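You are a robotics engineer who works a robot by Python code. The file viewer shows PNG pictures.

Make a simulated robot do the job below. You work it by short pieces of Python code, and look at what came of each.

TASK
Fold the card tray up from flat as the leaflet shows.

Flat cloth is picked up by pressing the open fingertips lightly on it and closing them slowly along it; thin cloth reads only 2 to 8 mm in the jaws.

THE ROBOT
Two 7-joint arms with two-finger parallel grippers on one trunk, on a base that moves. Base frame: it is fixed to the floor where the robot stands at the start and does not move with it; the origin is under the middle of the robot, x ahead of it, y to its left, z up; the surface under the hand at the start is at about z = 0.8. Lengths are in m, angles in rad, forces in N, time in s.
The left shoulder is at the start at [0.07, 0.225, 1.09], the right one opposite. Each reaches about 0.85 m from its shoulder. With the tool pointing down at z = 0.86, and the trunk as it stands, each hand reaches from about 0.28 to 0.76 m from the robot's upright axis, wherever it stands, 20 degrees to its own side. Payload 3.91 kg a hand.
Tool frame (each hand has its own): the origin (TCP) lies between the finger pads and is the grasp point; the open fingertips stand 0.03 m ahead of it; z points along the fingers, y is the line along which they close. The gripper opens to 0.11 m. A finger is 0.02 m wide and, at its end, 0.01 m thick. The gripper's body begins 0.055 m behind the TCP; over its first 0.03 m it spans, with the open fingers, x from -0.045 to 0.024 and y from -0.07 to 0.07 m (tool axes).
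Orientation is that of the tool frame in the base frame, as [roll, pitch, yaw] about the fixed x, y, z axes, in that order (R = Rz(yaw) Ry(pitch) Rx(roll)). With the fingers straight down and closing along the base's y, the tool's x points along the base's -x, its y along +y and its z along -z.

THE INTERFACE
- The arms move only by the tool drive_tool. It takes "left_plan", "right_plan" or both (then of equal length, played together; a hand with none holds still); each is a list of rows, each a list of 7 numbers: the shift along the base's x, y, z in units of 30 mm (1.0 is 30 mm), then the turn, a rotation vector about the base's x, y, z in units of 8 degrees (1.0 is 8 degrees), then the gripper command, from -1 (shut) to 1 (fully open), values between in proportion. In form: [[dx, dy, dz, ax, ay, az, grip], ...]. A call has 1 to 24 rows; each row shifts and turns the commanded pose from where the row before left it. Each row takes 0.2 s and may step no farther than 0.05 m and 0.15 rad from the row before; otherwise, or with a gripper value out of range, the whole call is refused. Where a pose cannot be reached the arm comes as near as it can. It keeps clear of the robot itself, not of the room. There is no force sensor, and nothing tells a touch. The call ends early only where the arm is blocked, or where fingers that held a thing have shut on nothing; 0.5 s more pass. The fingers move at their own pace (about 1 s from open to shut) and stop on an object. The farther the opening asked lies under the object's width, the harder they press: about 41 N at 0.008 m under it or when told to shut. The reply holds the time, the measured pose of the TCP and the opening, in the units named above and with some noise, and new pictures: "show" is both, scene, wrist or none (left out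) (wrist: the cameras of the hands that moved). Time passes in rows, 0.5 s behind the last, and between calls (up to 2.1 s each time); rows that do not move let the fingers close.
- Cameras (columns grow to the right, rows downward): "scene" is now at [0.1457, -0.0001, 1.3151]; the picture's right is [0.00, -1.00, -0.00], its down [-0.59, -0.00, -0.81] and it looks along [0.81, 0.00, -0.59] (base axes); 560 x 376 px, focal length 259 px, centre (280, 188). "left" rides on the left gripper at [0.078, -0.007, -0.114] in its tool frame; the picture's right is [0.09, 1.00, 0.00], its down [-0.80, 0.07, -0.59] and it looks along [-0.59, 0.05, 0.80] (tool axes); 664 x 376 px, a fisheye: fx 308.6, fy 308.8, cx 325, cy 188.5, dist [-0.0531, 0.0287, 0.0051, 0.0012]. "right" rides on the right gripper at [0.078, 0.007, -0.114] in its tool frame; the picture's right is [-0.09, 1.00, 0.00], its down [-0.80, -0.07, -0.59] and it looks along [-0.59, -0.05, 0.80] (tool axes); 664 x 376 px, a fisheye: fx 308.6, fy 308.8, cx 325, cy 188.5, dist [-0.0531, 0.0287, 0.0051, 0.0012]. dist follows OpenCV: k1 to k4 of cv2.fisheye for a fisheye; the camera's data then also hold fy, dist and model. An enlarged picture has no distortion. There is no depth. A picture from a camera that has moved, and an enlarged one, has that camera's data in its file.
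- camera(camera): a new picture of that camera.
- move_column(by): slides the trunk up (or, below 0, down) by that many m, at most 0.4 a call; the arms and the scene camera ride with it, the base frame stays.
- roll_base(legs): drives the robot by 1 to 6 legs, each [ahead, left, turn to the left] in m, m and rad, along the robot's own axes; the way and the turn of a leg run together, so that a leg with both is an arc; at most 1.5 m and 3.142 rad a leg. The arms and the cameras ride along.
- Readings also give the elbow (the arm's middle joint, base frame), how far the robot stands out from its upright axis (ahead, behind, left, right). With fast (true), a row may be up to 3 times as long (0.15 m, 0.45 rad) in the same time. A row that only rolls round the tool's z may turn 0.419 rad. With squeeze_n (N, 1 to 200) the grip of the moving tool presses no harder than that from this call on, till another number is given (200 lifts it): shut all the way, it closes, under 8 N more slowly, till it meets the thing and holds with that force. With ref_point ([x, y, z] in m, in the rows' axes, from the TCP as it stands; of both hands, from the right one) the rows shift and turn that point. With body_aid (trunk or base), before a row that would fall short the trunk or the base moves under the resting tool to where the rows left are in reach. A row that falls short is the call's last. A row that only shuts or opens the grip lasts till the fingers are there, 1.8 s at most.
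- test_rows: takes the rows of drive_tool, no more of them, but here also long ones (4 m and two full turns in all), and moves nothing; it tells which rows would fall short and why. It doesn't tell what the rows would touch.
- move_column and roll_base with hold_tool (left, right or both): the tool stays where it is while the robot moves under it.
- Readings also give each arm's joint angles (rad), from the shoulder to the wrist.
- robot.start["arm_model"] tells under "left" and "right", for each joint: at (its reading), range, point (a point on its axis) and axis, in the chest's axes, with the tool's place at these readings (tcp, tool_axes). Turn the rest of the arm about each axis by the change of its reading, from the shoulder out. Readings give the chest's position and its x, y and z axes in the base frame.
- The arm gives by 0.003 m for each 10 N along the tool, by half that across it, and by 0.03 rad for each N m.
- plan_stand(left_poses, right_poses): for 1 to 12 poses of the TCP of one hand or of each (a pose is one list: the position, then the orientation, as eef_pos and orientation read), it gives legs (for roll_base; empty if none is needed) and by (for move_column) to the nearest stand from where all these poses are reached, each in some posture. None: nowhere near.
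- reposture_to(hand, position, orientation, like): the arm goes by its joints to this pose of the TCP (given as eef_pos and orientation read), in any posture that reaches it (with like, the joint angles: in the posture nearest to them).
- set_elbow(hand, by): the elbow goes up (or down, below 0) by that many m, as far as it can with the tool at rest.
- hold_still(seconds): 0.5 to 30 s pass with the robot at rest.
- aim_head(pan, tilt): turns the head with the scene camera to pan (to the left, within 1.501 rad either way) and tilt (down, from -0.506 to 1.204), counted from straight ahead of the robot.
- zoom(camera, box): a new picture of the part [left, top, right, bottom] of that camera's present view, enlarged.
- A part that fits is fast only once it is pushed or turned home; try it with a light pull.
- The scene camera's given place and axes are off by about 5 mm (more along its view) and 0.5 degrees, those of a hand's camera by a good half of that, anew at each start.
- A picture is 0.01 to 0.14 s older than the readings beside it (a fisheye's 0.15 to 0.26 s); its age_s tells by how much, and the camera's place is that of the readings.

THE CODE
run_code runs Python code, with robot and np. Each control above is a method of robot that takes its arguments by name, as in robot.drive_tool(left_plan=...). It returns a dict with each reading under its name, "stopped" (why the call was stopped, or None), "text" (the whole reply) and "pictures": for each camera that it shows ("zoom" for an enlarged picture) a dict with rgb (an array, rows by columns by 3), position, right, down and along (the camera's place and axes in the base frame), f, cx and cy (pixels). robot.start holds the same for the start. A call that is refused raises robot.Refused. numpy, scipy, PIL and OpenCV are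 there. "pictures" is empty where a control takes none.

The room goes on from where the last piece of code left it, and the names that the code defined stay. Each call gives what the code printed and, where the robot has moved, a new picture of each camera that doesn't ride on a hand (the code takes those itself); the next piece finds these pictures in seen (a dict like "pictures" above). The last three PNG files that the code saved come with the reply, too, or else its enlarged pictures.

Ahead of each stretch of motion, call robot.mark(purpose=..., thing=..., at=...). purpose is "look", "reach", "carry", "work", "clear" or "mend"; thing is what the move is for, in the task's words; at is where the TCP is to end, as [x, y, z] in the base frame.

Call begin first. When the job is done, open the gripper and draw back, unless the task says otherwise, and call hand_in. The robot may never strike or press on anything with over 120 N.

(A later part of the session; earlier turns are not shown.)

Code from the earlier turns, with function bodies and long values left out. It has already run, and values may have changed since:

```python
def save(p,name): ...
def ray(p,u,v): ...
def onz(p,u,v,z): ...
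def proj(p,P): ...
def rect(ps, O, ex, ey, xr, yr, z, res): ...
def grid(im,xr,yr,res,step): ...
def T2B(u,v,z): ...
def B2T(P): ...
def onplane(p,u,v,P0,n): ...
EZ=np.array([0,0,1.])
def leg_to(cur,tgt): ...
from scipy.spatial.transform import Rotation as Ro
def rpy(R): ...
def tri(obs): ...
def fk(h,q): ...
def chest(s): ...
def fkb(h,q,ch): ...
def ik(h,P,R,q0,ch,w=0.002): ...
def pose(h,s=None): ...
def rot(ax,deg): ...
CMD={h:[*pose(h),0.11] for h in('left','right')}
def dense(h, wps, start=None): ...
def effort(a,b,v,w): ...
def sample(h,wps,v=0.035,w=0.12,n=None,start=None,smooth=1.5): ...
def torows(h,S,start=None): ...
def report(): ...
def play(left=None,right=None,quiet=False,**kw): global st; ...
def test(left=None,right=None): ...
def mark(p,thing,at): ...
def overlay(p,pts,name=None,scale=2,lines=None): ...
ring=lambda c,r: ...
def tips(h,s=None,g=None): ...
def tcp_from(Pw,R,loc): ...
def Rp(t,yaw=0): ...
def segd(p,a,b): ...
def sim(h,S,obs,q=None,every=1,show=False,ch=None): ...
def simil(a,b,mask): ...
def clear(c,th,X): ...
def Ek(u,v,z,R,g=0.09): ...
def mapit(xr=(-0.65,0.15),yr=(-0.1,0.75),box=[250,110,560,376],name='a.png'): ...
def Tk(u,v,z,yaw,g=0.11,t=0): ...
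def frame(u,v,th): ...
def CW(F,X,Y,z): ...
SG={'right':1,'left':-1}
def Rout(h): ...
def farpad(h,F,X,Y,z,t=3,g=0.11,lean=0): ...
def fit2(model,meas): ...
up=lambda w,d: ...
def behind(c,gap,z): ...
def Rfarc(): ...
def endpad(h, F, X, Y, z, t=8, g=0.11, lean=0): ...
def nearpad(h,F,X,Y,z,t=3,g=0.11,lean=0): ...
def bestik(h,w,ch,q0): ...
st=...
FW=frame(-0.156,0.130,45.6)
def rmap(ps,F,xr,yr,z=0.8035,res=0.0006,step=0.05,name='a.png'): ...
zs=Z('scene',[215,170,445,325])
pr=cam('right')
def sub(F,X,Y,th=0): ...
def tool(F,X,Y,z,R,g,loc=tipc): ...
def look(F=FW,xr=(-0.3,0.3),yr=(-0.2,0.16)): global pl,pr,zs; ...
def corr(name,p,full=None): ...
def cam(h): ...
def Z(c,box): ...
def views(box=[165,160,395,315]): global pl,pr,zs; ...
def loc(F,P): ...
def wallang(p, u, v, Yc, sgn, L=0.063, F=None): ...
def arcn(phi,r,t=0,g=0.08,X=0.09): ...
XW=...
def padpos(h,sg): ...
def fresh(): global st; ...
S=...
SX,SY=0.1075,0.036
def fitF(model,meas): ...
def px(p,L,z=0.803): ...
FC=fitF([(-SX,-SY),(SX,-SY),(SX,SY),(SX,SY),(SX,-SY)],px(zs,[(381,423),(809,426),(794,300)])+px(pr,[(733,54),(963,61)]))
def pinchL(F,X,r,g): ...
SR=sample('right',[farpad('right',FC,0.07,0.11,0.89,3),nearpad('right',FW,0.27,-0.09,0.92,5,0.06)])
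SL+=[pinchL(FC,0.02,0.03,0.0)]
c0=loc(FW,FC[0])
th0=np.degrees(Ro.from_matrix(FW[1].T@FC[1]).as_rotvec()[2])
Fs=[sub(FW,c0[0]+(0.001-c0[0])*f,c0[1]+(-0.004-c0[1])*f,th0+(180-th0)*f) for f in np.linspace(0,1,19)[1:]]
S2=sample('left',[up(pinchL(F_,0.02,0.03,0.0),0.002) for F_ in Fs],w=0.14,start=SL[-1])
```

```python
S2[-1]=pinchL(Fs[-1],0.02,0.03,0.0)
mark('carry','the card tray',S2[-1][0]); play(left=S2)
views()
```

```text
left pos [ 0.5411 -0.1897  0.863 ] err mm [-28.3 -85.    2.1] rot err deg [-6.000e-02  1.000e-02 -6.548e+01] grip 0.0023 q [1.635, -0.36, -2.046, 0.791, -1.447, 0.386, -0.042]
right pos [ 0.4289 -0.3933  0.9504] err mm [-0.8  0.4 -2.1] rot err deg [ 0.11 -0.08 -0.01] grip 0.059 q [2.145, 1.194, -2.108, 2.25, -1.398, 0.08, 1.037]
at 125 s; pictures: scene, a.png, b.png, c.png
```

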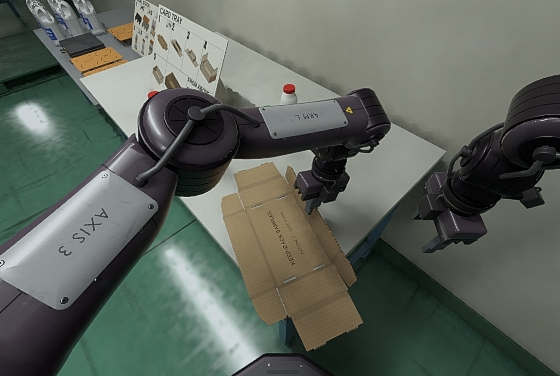

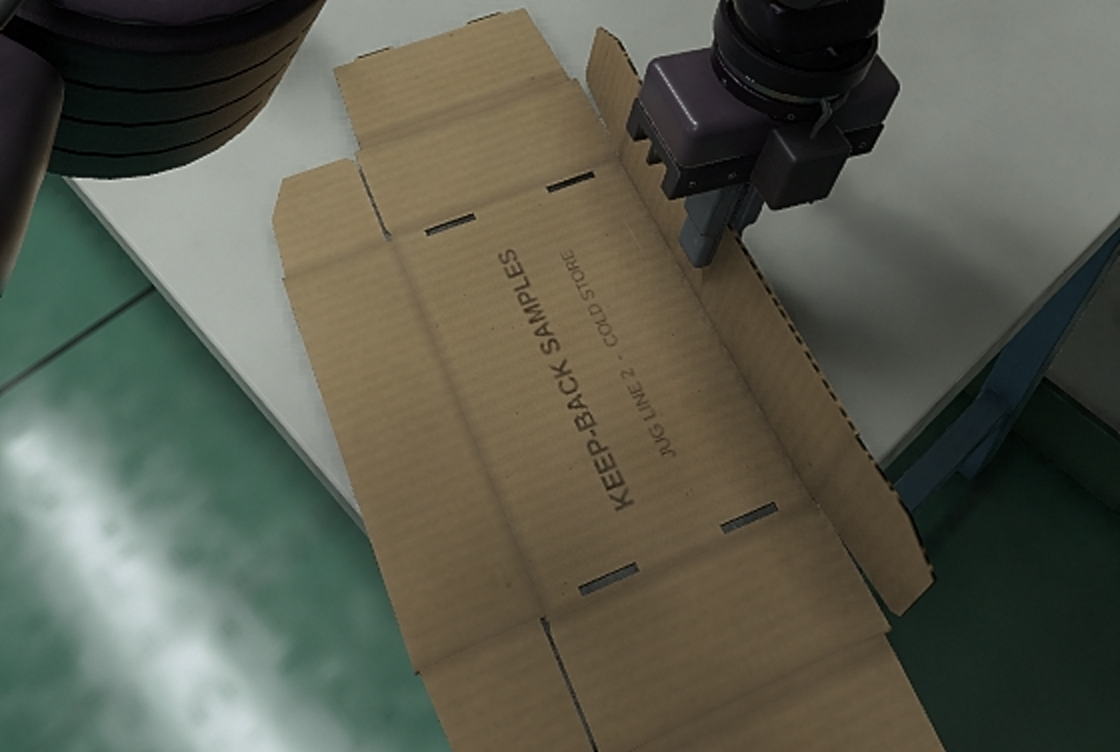

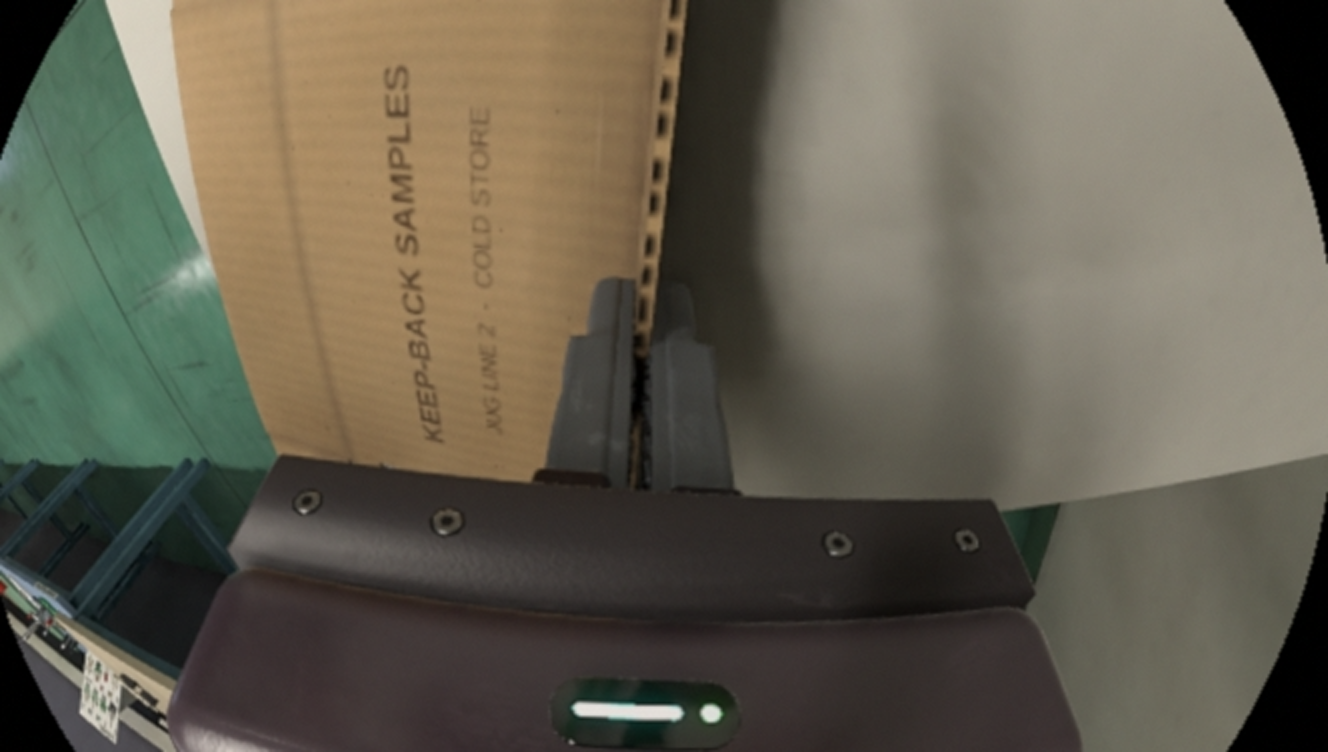

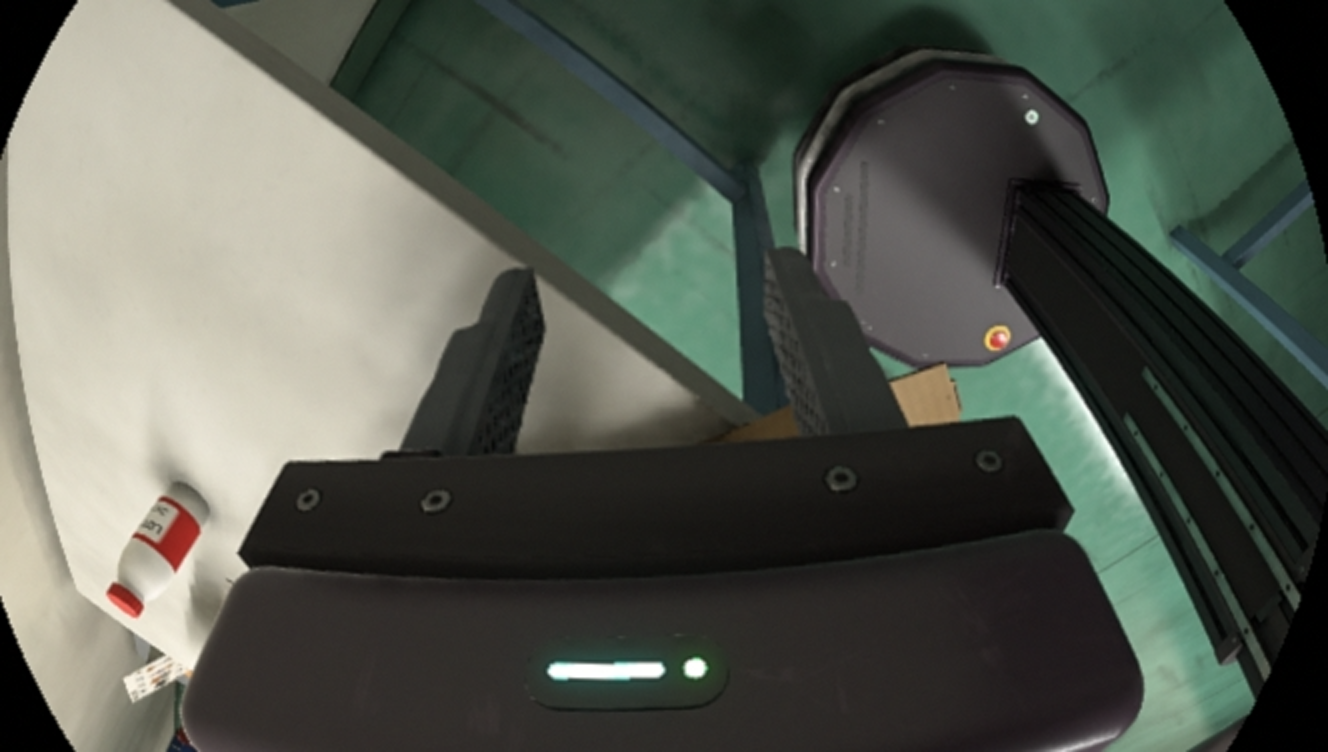

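```python
print(st['text']); print([k for k in st if k not in robot.start])
CMD['left']=[*pose('left'),0.0]
Fs2=[sub(FW,0.001-0.012*np.sin(np.pi*f),-0.004-0.008*np.sin(np.pi*f),115+65*f) for f in np.linspace(0,1,7)[1:]]
S2=sample('left',[up(pinchL(F_,0.02,0.03,0.0),0.002) for F_ in Fs2],w=0.14); S2[-1]=pinchL(Fs2[-1],0.02,0.03,0.0)
r=test(left=S2)
```

```text
time_s: 125.5
left_eef_pos: [0.5411, -0.1897, 0.863]
left_orientation: [-2.95, 0.001, 0.428]
left_grip_width: 0.0023
left_joint angles: [1.635, -0.36, -2.046, 0.791, -1.447, 0.386, -0.042]
left_elbow: [0.3792, -0.0134, 1.1973]
left hand out of reach, approached as far as the arm can: row 16 (row 16: the arm would meet the robot's body; short by 0.011 m and 0.14 rad)
right_eef_pos: [0.4289, -0.3933, 0.9504]
right_orientation: [-3.053, 0.002, -1.571]
right_grip_width: 0.059
right_joint angles: [2.145, 1.194, -2.108, 2.25, -1.398, 0.08, 1.037]
right_elbow: [0.2315, -0.6164, 1.249]
left joints allow a turn about the tool's z of: [0.349, -2.967]
trunk travel left (down, up): [-0.685, 0.255]
robot x, y, heading: [0.0367, -0.1229, 0.017]
stands out: [0.607, 0.265, 0.293, 0.574]
chest position: [0.0419, -0.1266, 1.1889]
chest axes: [[0.9998, 0.0207, -0.0041], [-0.0206, 0.9998, 0.0023], [0.0041, -0.0022, 1.0]]
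head pan, tilt: [-0.002, 0.902]
['left hand out of reach, approached as far as the arm can', "left joints allow a turn about the tool's z of"]
every row is in reach
at 125 s; pictures: scene
```

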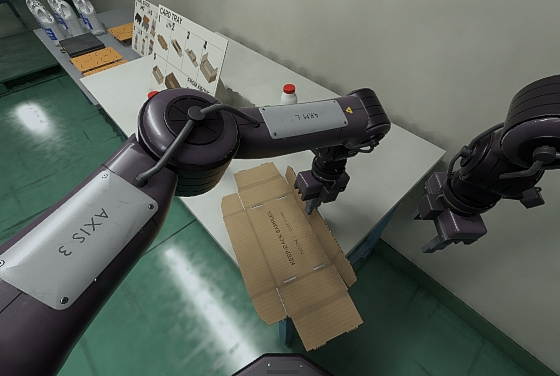

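```python
def play(left=None,right=None,quiet=False,**kw):
    global st
    S={h:list(x) for h,x in(('left',left),('right',right)) if x}
    n=max(len(x) for x in S.values())
    for h in S: S[h]+= [S[h][-1]]*(n-len(S[h]))
    nc=int(np.ceil(n/24)); cuts=np.linspace(0,n,nc+1).round().astype(int)
    for i,j in zip(cuts[:-1],cuts[1:]):
        r=robot.drive_tool(**{h+'_plan':torows(h,S[h][i:j]) for h in S},**kw); st=r
        for h in S: CMD[h]=list(S[h][j-1])
        extra=[k for k in r if k not in robot.start and 'allow a turn' not in k]
        for k in extra: print('!!',k,r[k])
        if r['stopped'] or any('out of reach' in k for k in extra):
            print('STOPPED',r['stopped'],'in rows',i,j); report()
            for h in S: CMD[h]=[*pose(h),CMD[h][2]]
            raise RuntimeError('stopped')
    if not quiet: report()
    return r
def ok(**kw): return 'every row' in test(**kw)['text']
play(left=S2); views()
```

```text
left pos [ 0.5703 -0.1029  0.8615] err mm [0.9 1.8 0.6] rot err deg [-0.06  0.26 -0.5 ] grip 0.0023 q [1.695, -0.047, -2.115, 0.997, -1.265, 0.56, 1.014]
right pos [ 0.4287 -0.3934  0.9503] err mm [-1.   0.3 -2.2] rot err deg [ 0.11 -0.08 -0.01] grip 0.059 q [2.143, 1.197, -2.112, 2.25, -1.395, 0.075, 1.033]
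at 128 s; pictures: scene, a.png, b.png, c.png
```

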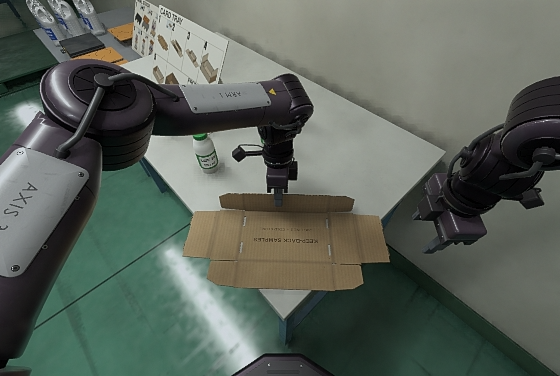

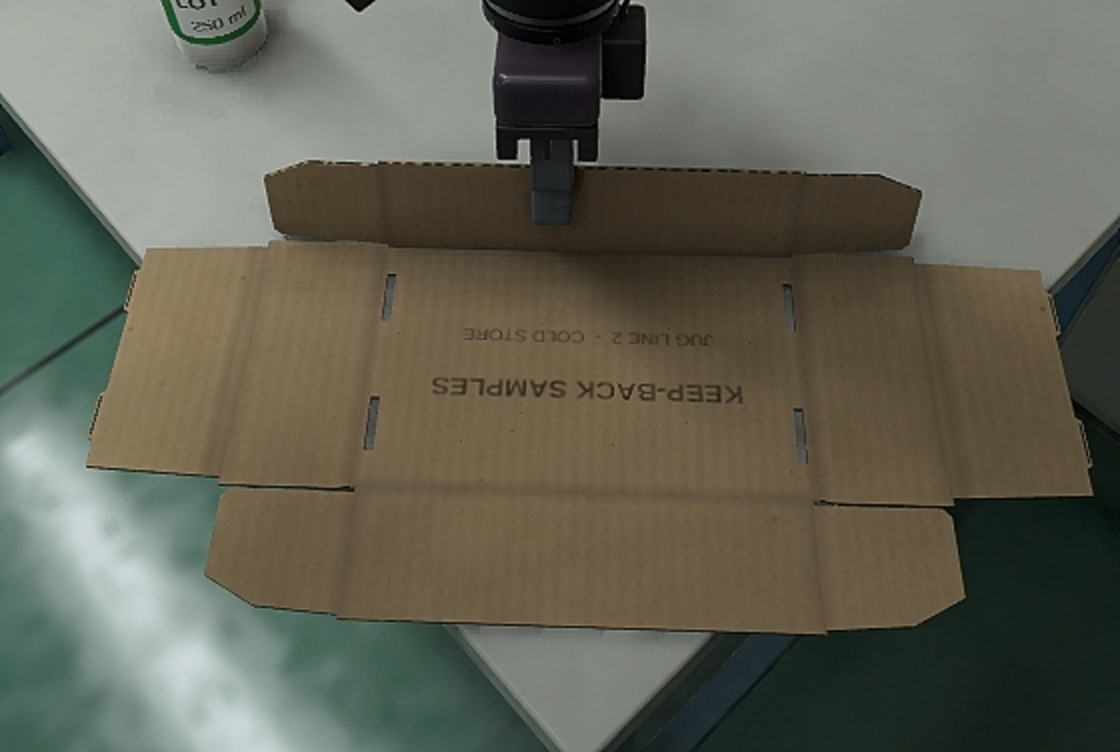

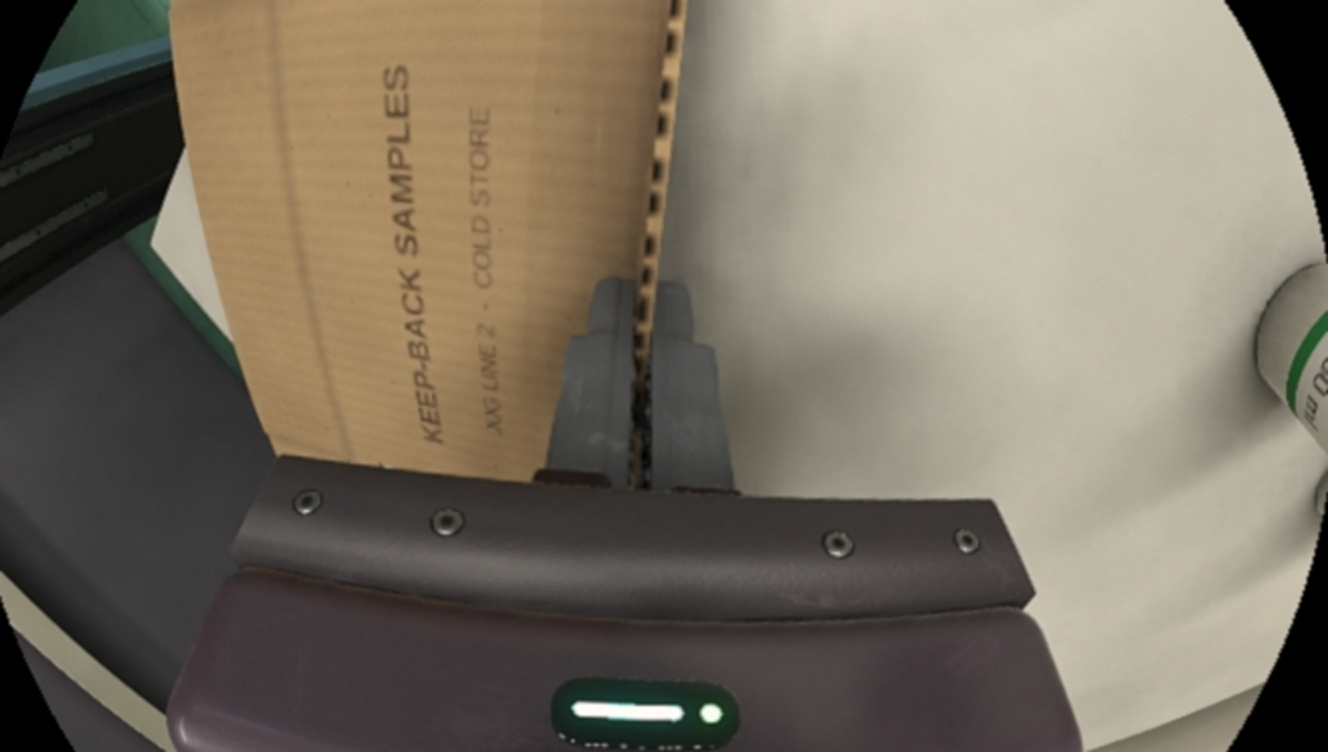

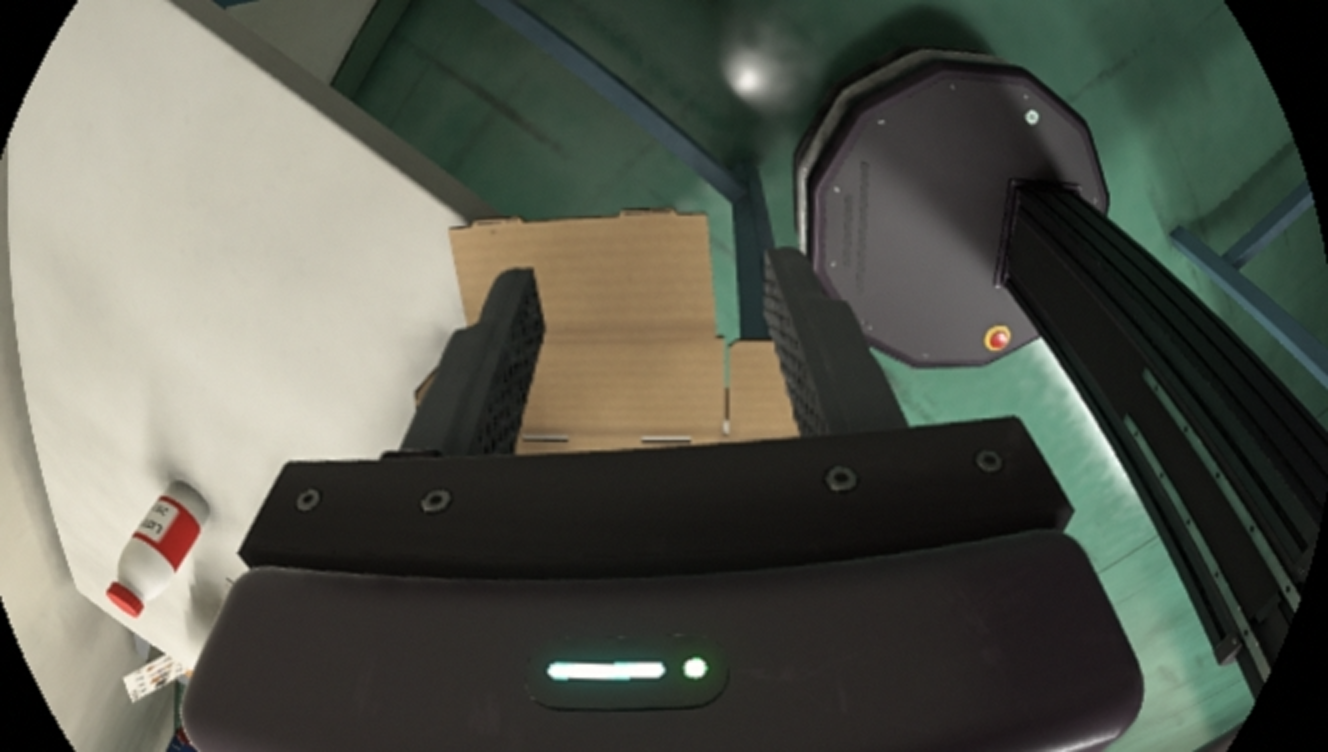

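```python
FC=fitF([(-SX,-SY),(SX,-SY),(SX,SY),(-SX,SY)],px(zs,[(372,423),(801,435),(789,308),(389,297)]))
FT=Fs2[-1]
HOLDL=tool(FC,-0.083,0.008,0.797,Rfarc(),0.11)
SL0=[pinchL(FT,0.02,0.03,0.03)]
SL=sample('left',[pinchL(FT,0.02,0.085,0.04),tool(FC,-0.07,0.015,0.875,rot(EZ,30)@Rfarc(),0.09),up(HOLDL,0.012)],w=0.14,start=SL0[-1])+[up(HOLDL,0.006),HOLDL]
SR=sample('right',[nearpad('right',FC,0.105,-0.148,0.83,28,0.06),nearpad('right',FC,0.098,-0.145,0.786,28,0.06),nearpad('right',FC,0.098,-0.130,0.786,28,0.06)],v=0.025)
SR=[CMD['right']]*(len(SL)-len(SR))+SR
if ok(left=SL,right=SR):
    mark('clear','the standing long wall of the card tray',SL[3][0]); play(left=SL0,squeeze_n=200,quiet=True)
    mark('reach','the second long wall of the card tray',SR[-1][0]); play(left=SL,right=SR)
views()
```

```text
fit [ 0.0004 -0.0027] -0.73 res mm [[0.3, 0.7], [-0.3, 0.5], [-0.1, -0.5], [0.2, -0.7]]
every row is in reach
left pos [ 0.5    -0.0382  0.8324] err mm [1.2 3.  5.4] rot err deg [ 0.03 -0.17 -0.24] grip 0.108 q [1.85, 0.276, -2.251, 1.705, -0.941, 0.185, -0.211]
right pos [ 0.3697 -0.2198  0.8259] err mm [-1.2  0.8 -0.7] rot err deg [-0.11  0.06 -0.14] grip 0.059 q [1.705, 0.271, -2.241, 2.325, -1.243, -0.757, 2.08]
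at 133 s; pictures: scene, a.png, b.png, c.png
```

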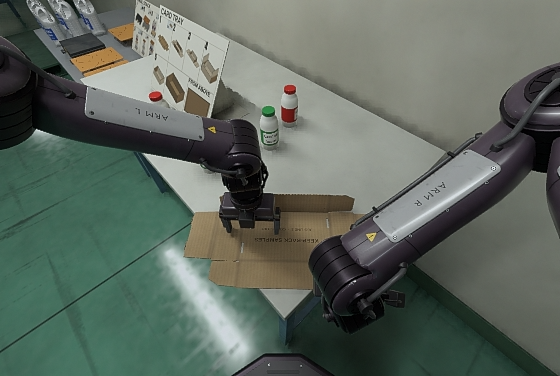

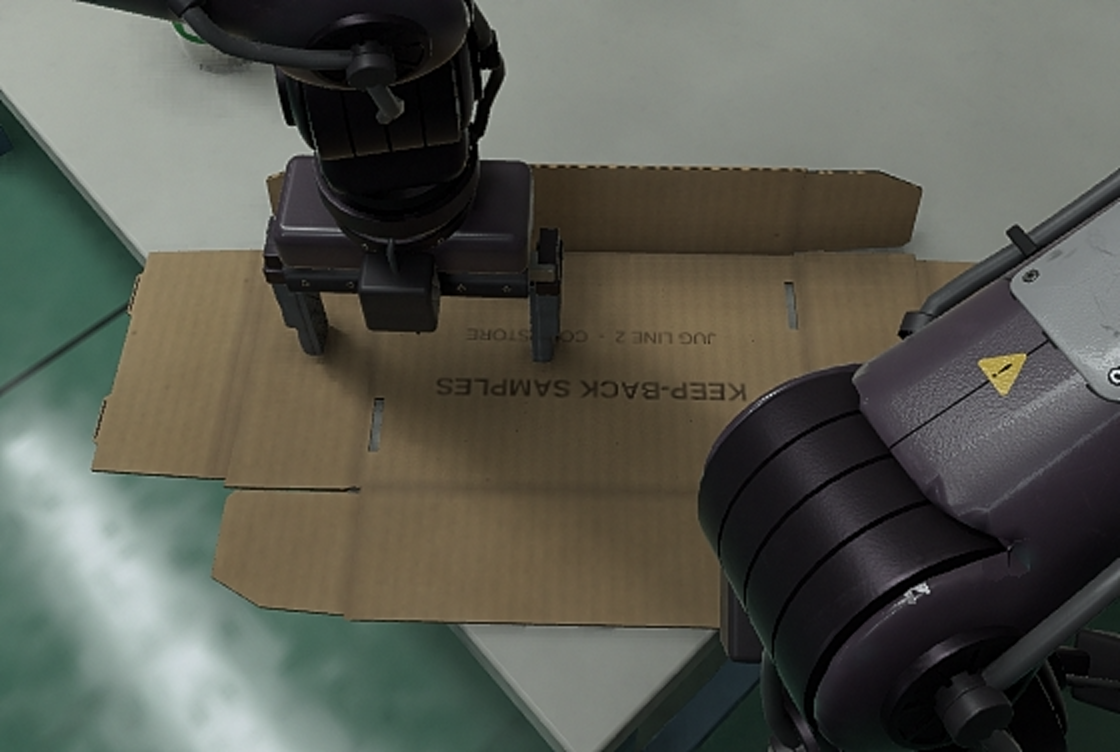

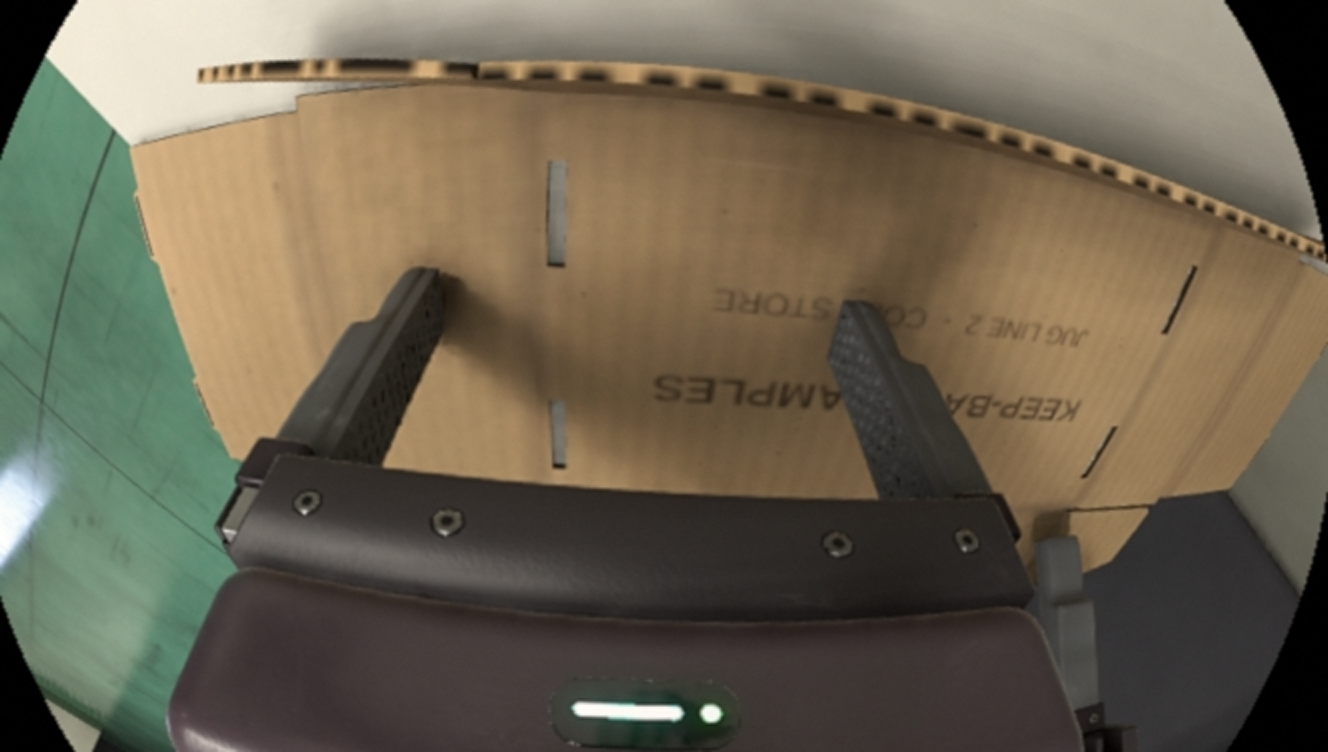

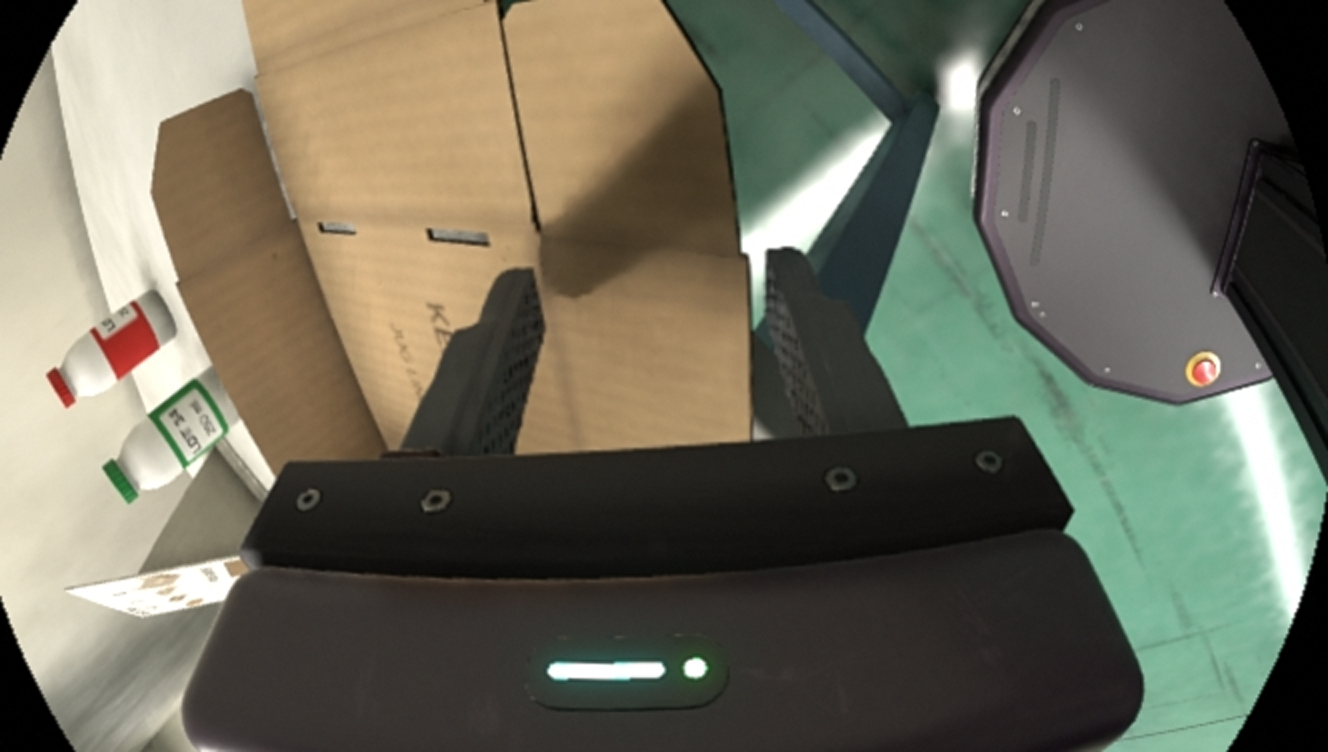

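```python
FC=fitF([(-SX,-SY),(SX,SY),(SX,SY),(SX,-SY)],px(zs,[(376,424),(791,305)])+px(pr,[(337,228),(459,237)]))
A1=[nearpad('right',FC,0.097,-0.125,0.787,28,0.06),nearpad('right',FC,0.097,-0.1225,0.799,28,0.06)]+[arcn(p_,r_,t_,0.06,0.097) for p_,r_,t_ in((11.5,0.0495,28),(28,0.049,28),(47,0.05,24),(66,0.05,16),(87,0.049,6),(108,0.048,0),(127,0.047,0),(143,0.046,0))]
S2=sample('right',A1,v=0.010)
mark('work','the second long wall of the card tray',S2[-1][0]); play(right=S2)
st=robot.hold_still(seconds=8); report()
pr_h=cam('right'); overlay(pr_h,[],'d.png')
S=sample('right',[arcn(125,0.05,0,0.06,0.097),arcn(98,0.052,0,0.07,0.097),arcn(62,0.054,0,0.08,0.097)],v=0.016)
mark('clear','the second long wall of the card tray',S[-1][0]); play(right=S)
views(); overlay(pr_h,[],'b.png')
```

```text
fit [ 0.0014 -0.0047] -0.58 res mm [[0.7, -0.1], [0.6, -3.4], [-0.4, 2.1], [-0.9, 1.4]]
left pos [ 0.5012 -0.0393  0.833 ] err mm [2.4 1.9 6. ] rot err deg [ 0.03 -0.34  0.68] grip 0.1081 q [1.847, 0.274, -2.25, 1.698, -0.941, 0.183, -0.201]
right pos [ 0.4837 -0.2218  0.86  ] err mm [-0.2  0.3  0.3] rot err deg [0.35 0.26 0.22] grip 0.0594 q [1.803, 0.483, -2.075, 1.833, -1.134, 0.103, 1.346]
left pos [ 0.5012 -0.0393  0.8331] err mm [2.4 1.9 6.1] rot err deg [ 0.03 -0.34  0.56] grip 0.1081 q [1.847, 0.274, -2.25, 1.698, -0.941, 0.183, -0.201]
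right pos [ 0.4837 -0.2218  0.8599] err mm [-0.2  0.3  0.2] rot err deg [0.34 0.15 0.22] grip 0.0594 q [1.803, 0.483, -2.075, 1.834, -1.134, 0.099, 1.347]
left pos [ 0.5012 -0.0393  0.833 ] err mm [2.4 1.9 6. ] rot err deg [ 0.03 -0.34  0.56] grip 0.1081 q [1.85, 0.276, -2.248, 1.702, -0.942, 0.185, -0.201]
right pos [ 0.4326 -0.2221  0.8789] err mm [ 0.7 -0.5 -0.8] rot err deg [ 0.11 -0.21 -0.12] grip 0.0802 q [1.852, 0.538, -2.047, 2.049, -1.169, 0.061, 1.499]
at 147 s; pictures: scene, a.png, c.png, b.png
```

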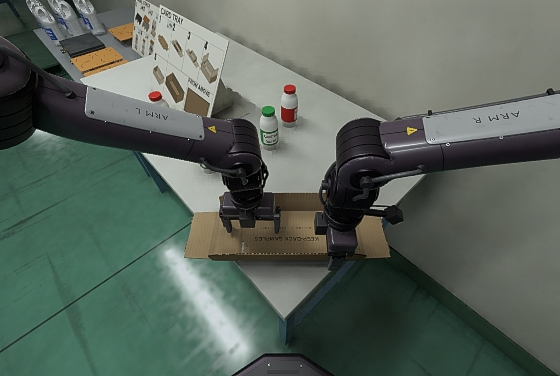

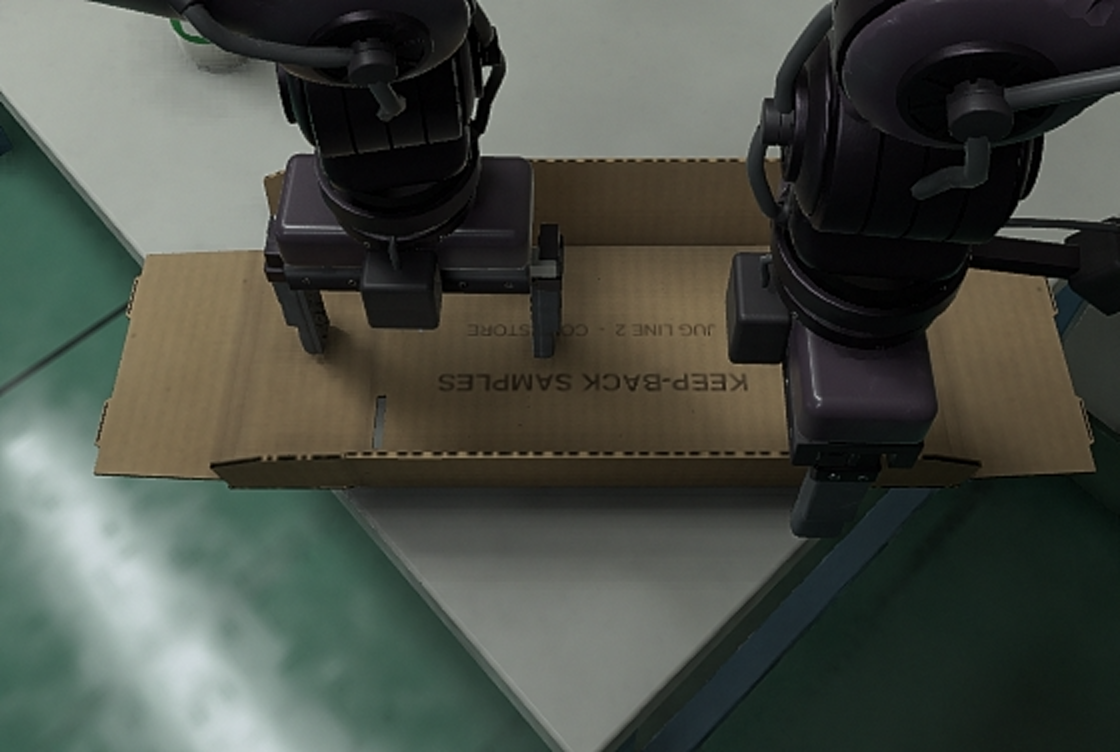

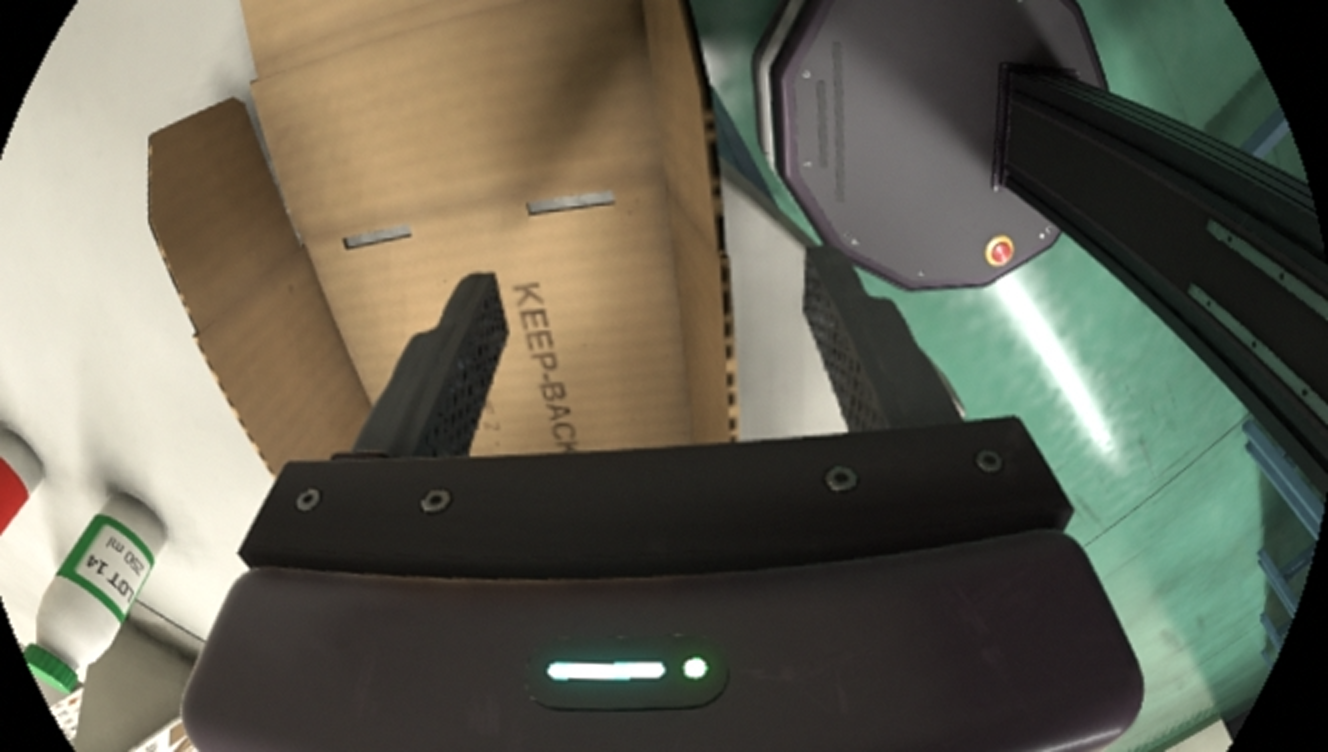

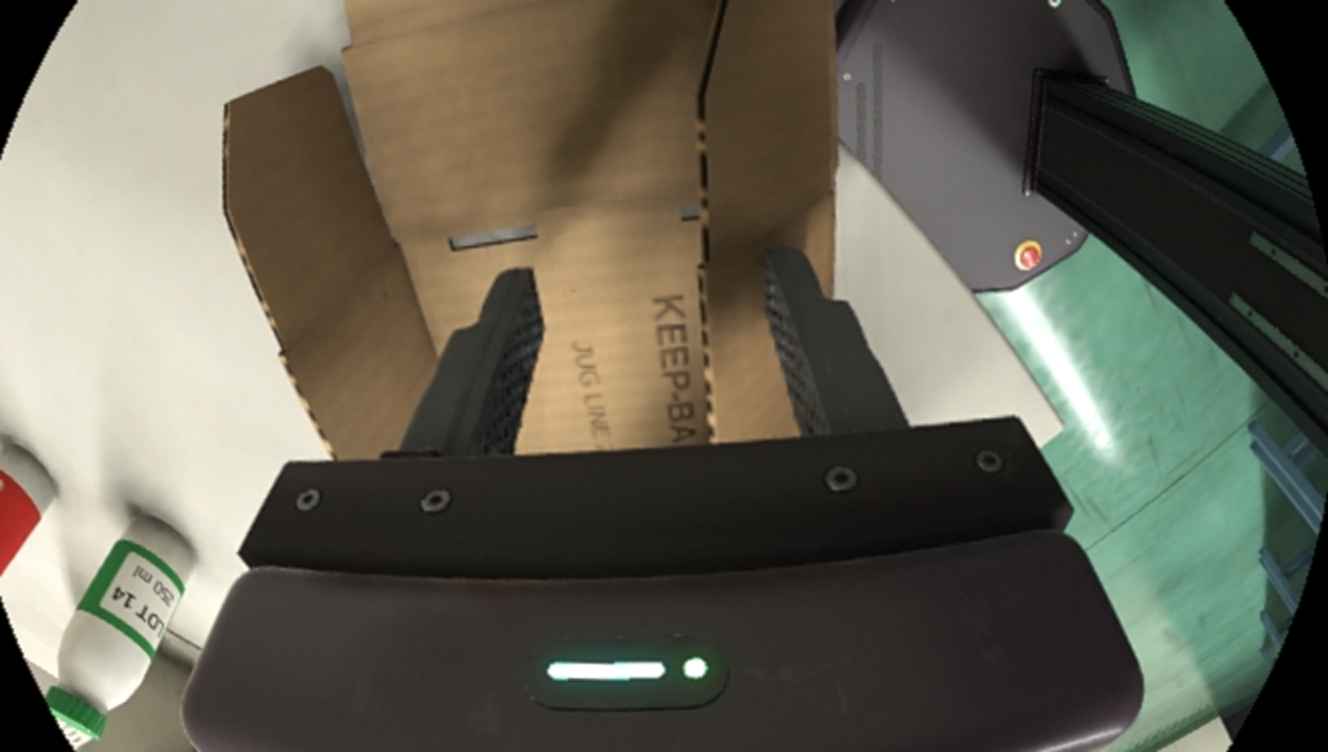

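```python
FC=fitF([(-SX,-SY),(SX,SY),(SX,-SY)],px(zs,[(380,422)])+px(pr,[(377,238),(571,203)]))
print('held',wallang(pr_h,704/2,300/2,-0.0695,-1),loc(FC,onz(pr_h,494/2,238/2,0.803)))
print('near',wallang(zs,300,454/2,-0.0695,-1),wallang(pr,727/2,300/2,-0.0695,-1))
print('far',wallang(pr,210/2,360/2,0.0695,1))
```

```text
fit [ 0.0017 -0.0002] 1.05 res mm [[-0.5, -0.2], [0.5, -0.2], [0.0, 0.3]]
held [136.1, -131.4] [0.10763257 0.03631354 0.803     ]
near [80.3, -128.3] [80.2, -71.6]
far [82.0, 16.4]
at 147 s; pictures: none, as the robot has not moved
```

```python
def Rpost(h,t=10): return rot([0,1,0],SG[h]*t)@Rfarc()
def post(h,X,Y,z,t=10,g=0.0): return tool(FC,SG[h]*X,Y,z,Rpost(h,t),g)
def earpose(h,side,psi,r=0.044,z=0.8095):
    a=np.radians(psi); e=np.array([np.cos(a),np.sin(a)]); n=np.array([-np.sin(a),np.cos(a)])
    d=0.007*(abs(n[0])+abs(n[1]))+0.003
    q=np.array([0.111,-0.0705])+r*e-(d+0.0015)*n
    return post(h,q[0],-side*q[1],z)     # side=-1 near, +1 far
w0=up(CMD['right'],0.03); w0[2]=0.07
SR=sample('right',[w0,post('right',0.155,-0.105,0.875),post('right',0.155,-0.103,0.8095)],w=0.14)
S2=sample('right',[earpose('right',-1,p_) for p_ in(0,25,50,75,100,125,150)],v=0.013,start=SR[-1])
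S3=sample('right',[earpose('right',-1,p_,0.046) for p_ in(125,100,70)]+[post('right',0.16,-0.005,0.812)],v=0.02,start=S2[-1])
if ok(right=SR+S2) and ok(right=SR):
    mark('reach','the near right ear of the card tray',SR[-1][0]); play(right=SR,quiet=True)
    mark('work','the near right ear of the card tray',S2[-1][0]); play(right=S2)
    views()
```

```text
every row is in reach
every row is in reach
left pos [ 0.5012 -0.0394  0.833 ] err mm [2.4 1.8 6. ] rot err deg [ 0.03 -0.29  0.33] grip 0.1081 q [1.848, 0.276, -2.25, 1.702, -0.942, 0.183, -0.202]
right pos [ 0.4584 -0.2108  0.8388] err mm [ 0.9  0.4 -0.2] rot err deg [ 0.18 -0.17  0.09] grip 0.0 q [1.712, 0.625, -2.054, 1.939, -0.984, 0.012, -0.295]
at 154 s; pictures: scene, a.png, b.png, c.png
```

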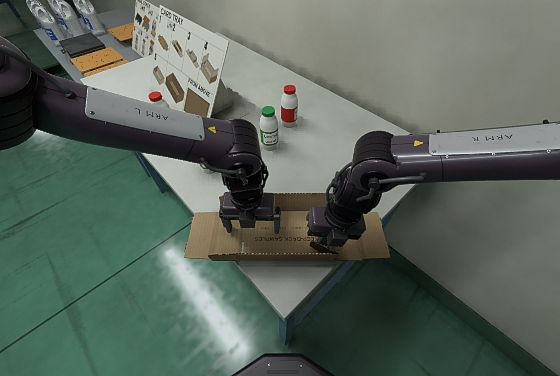

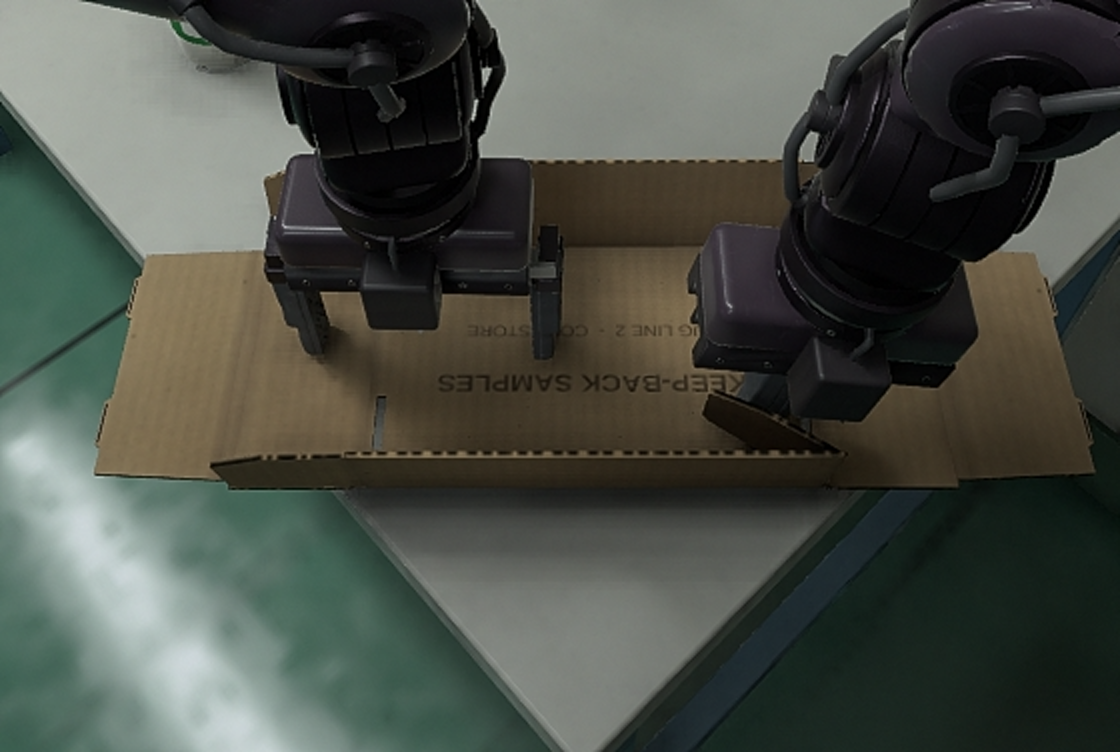

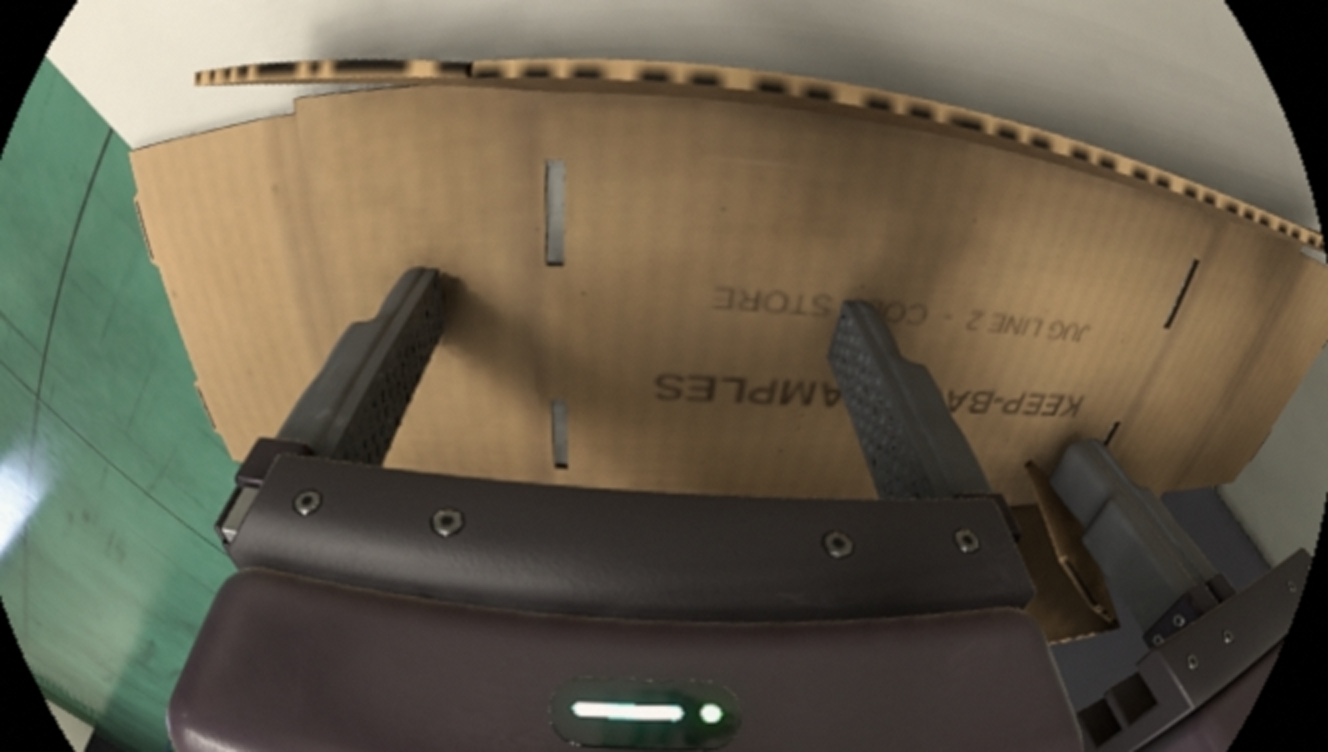

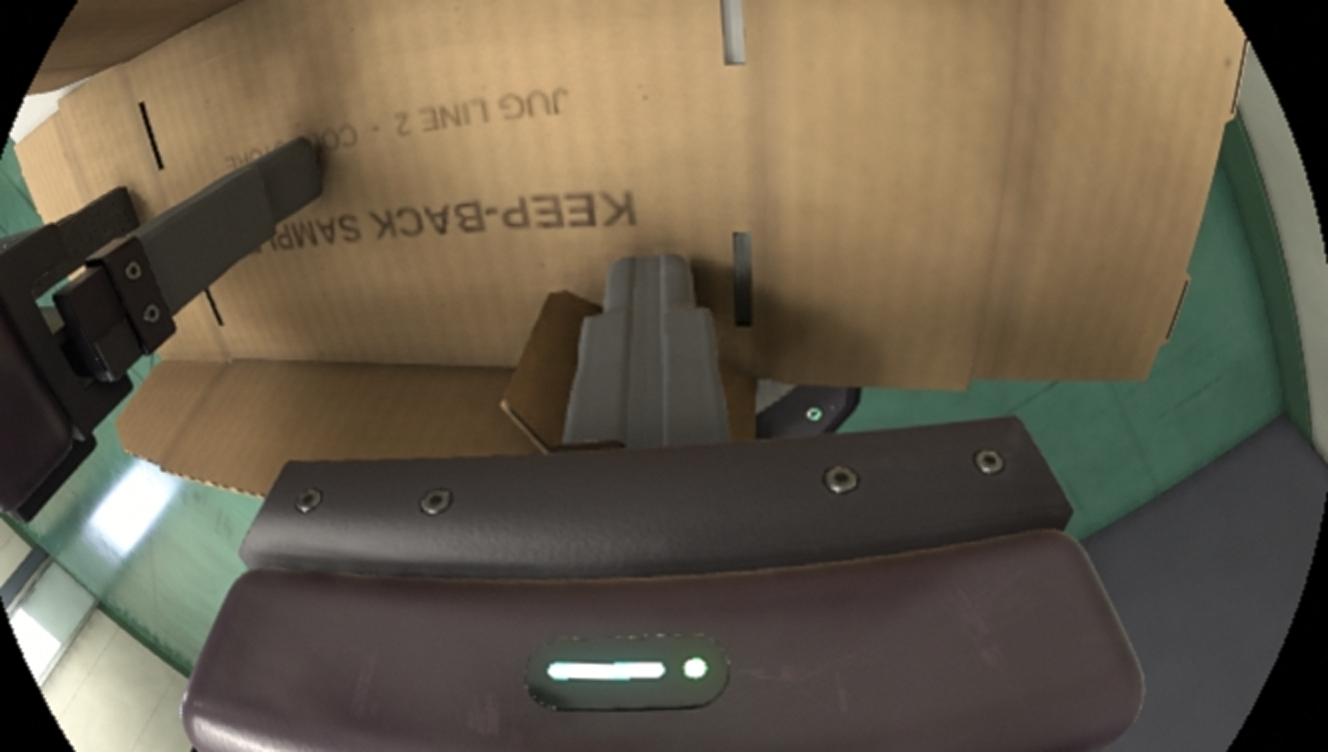

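```python
Z0=0.8018
def wallF(side,phi):
    a=np.radians(phi); upv=np.array([0,side*np.cos(a),np.sin(a)]); inn=np.array([0,-side*np.sin(a),np.cos(a)])
    return np.array([0,side*0.0695,Z0]),upv,inn
EAR=[(0,0.002),(0.062,0.002),(0.065,0.006),(0.065,0.045),(0.039,0.0585),(0,0.0615)]
def earpts(s,side,phi,psi,pts=EAR):
    o,upv,inn=wallF(side,phi); a=np.radians(psi); e=np.array([s,0,0])*np.cos(a)+inn*np.sin(a)
    return [CW(FC,*(o+[s*0.111,0,0]+r*e+h*upv)) for r,h in pts]
def wallpts(side,phi):
    o,upv,inn=wallF(side,phi); return [CW(FC,*(o+[x,0,0]+h*upv)) for x,h in((-0.111,0),(-0.111,0.063),(0.111,0.063),(0.111,0),(-0.111,0))]
def fitear(p,s,side,phi,idx,uv):
    A=np.arange(-20,180,0.5); d=[np.linalg.norm(proj(p,earpts(s,side,phi,a)[idx])[0]*2-uv) for a in A]; k=int(np.argmin(d)); return A[k],round(d[k],1)
print(fitear(zs,1,-1,80,3,(712,391)),fitear(pr,1,-1,80,3,(503,403)))
mark('clear','the near right ear of the card tray',S3[-1][0]); play(right=S3)
views()
```

```text
(np.float64(148.0), np.float64(1.2)) (np.float64(146.5), np.float64(21.8))
left pos [ 0.5011 -0.0394  0.833 ] err mm [2.3 1.8 6. ] rot err deg [ 0.03 -0.29  0.33] grip 0.1081 q [1.852, 0.278, -2.248, 1.703, -0.944, 0.187, -0.202]
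right pos [ 0.4903 -0.289   0.8406] err mm [ 0.   1.7 -0.9] rot err deg [ 0.35 -0.17  0.15] grip 0.0 q [1.777, 0.801, -2.131, 1.878, -0.981, 0.101, -0.522]
at 156 s; pictures: scene, a.png, b.png, c.png
```

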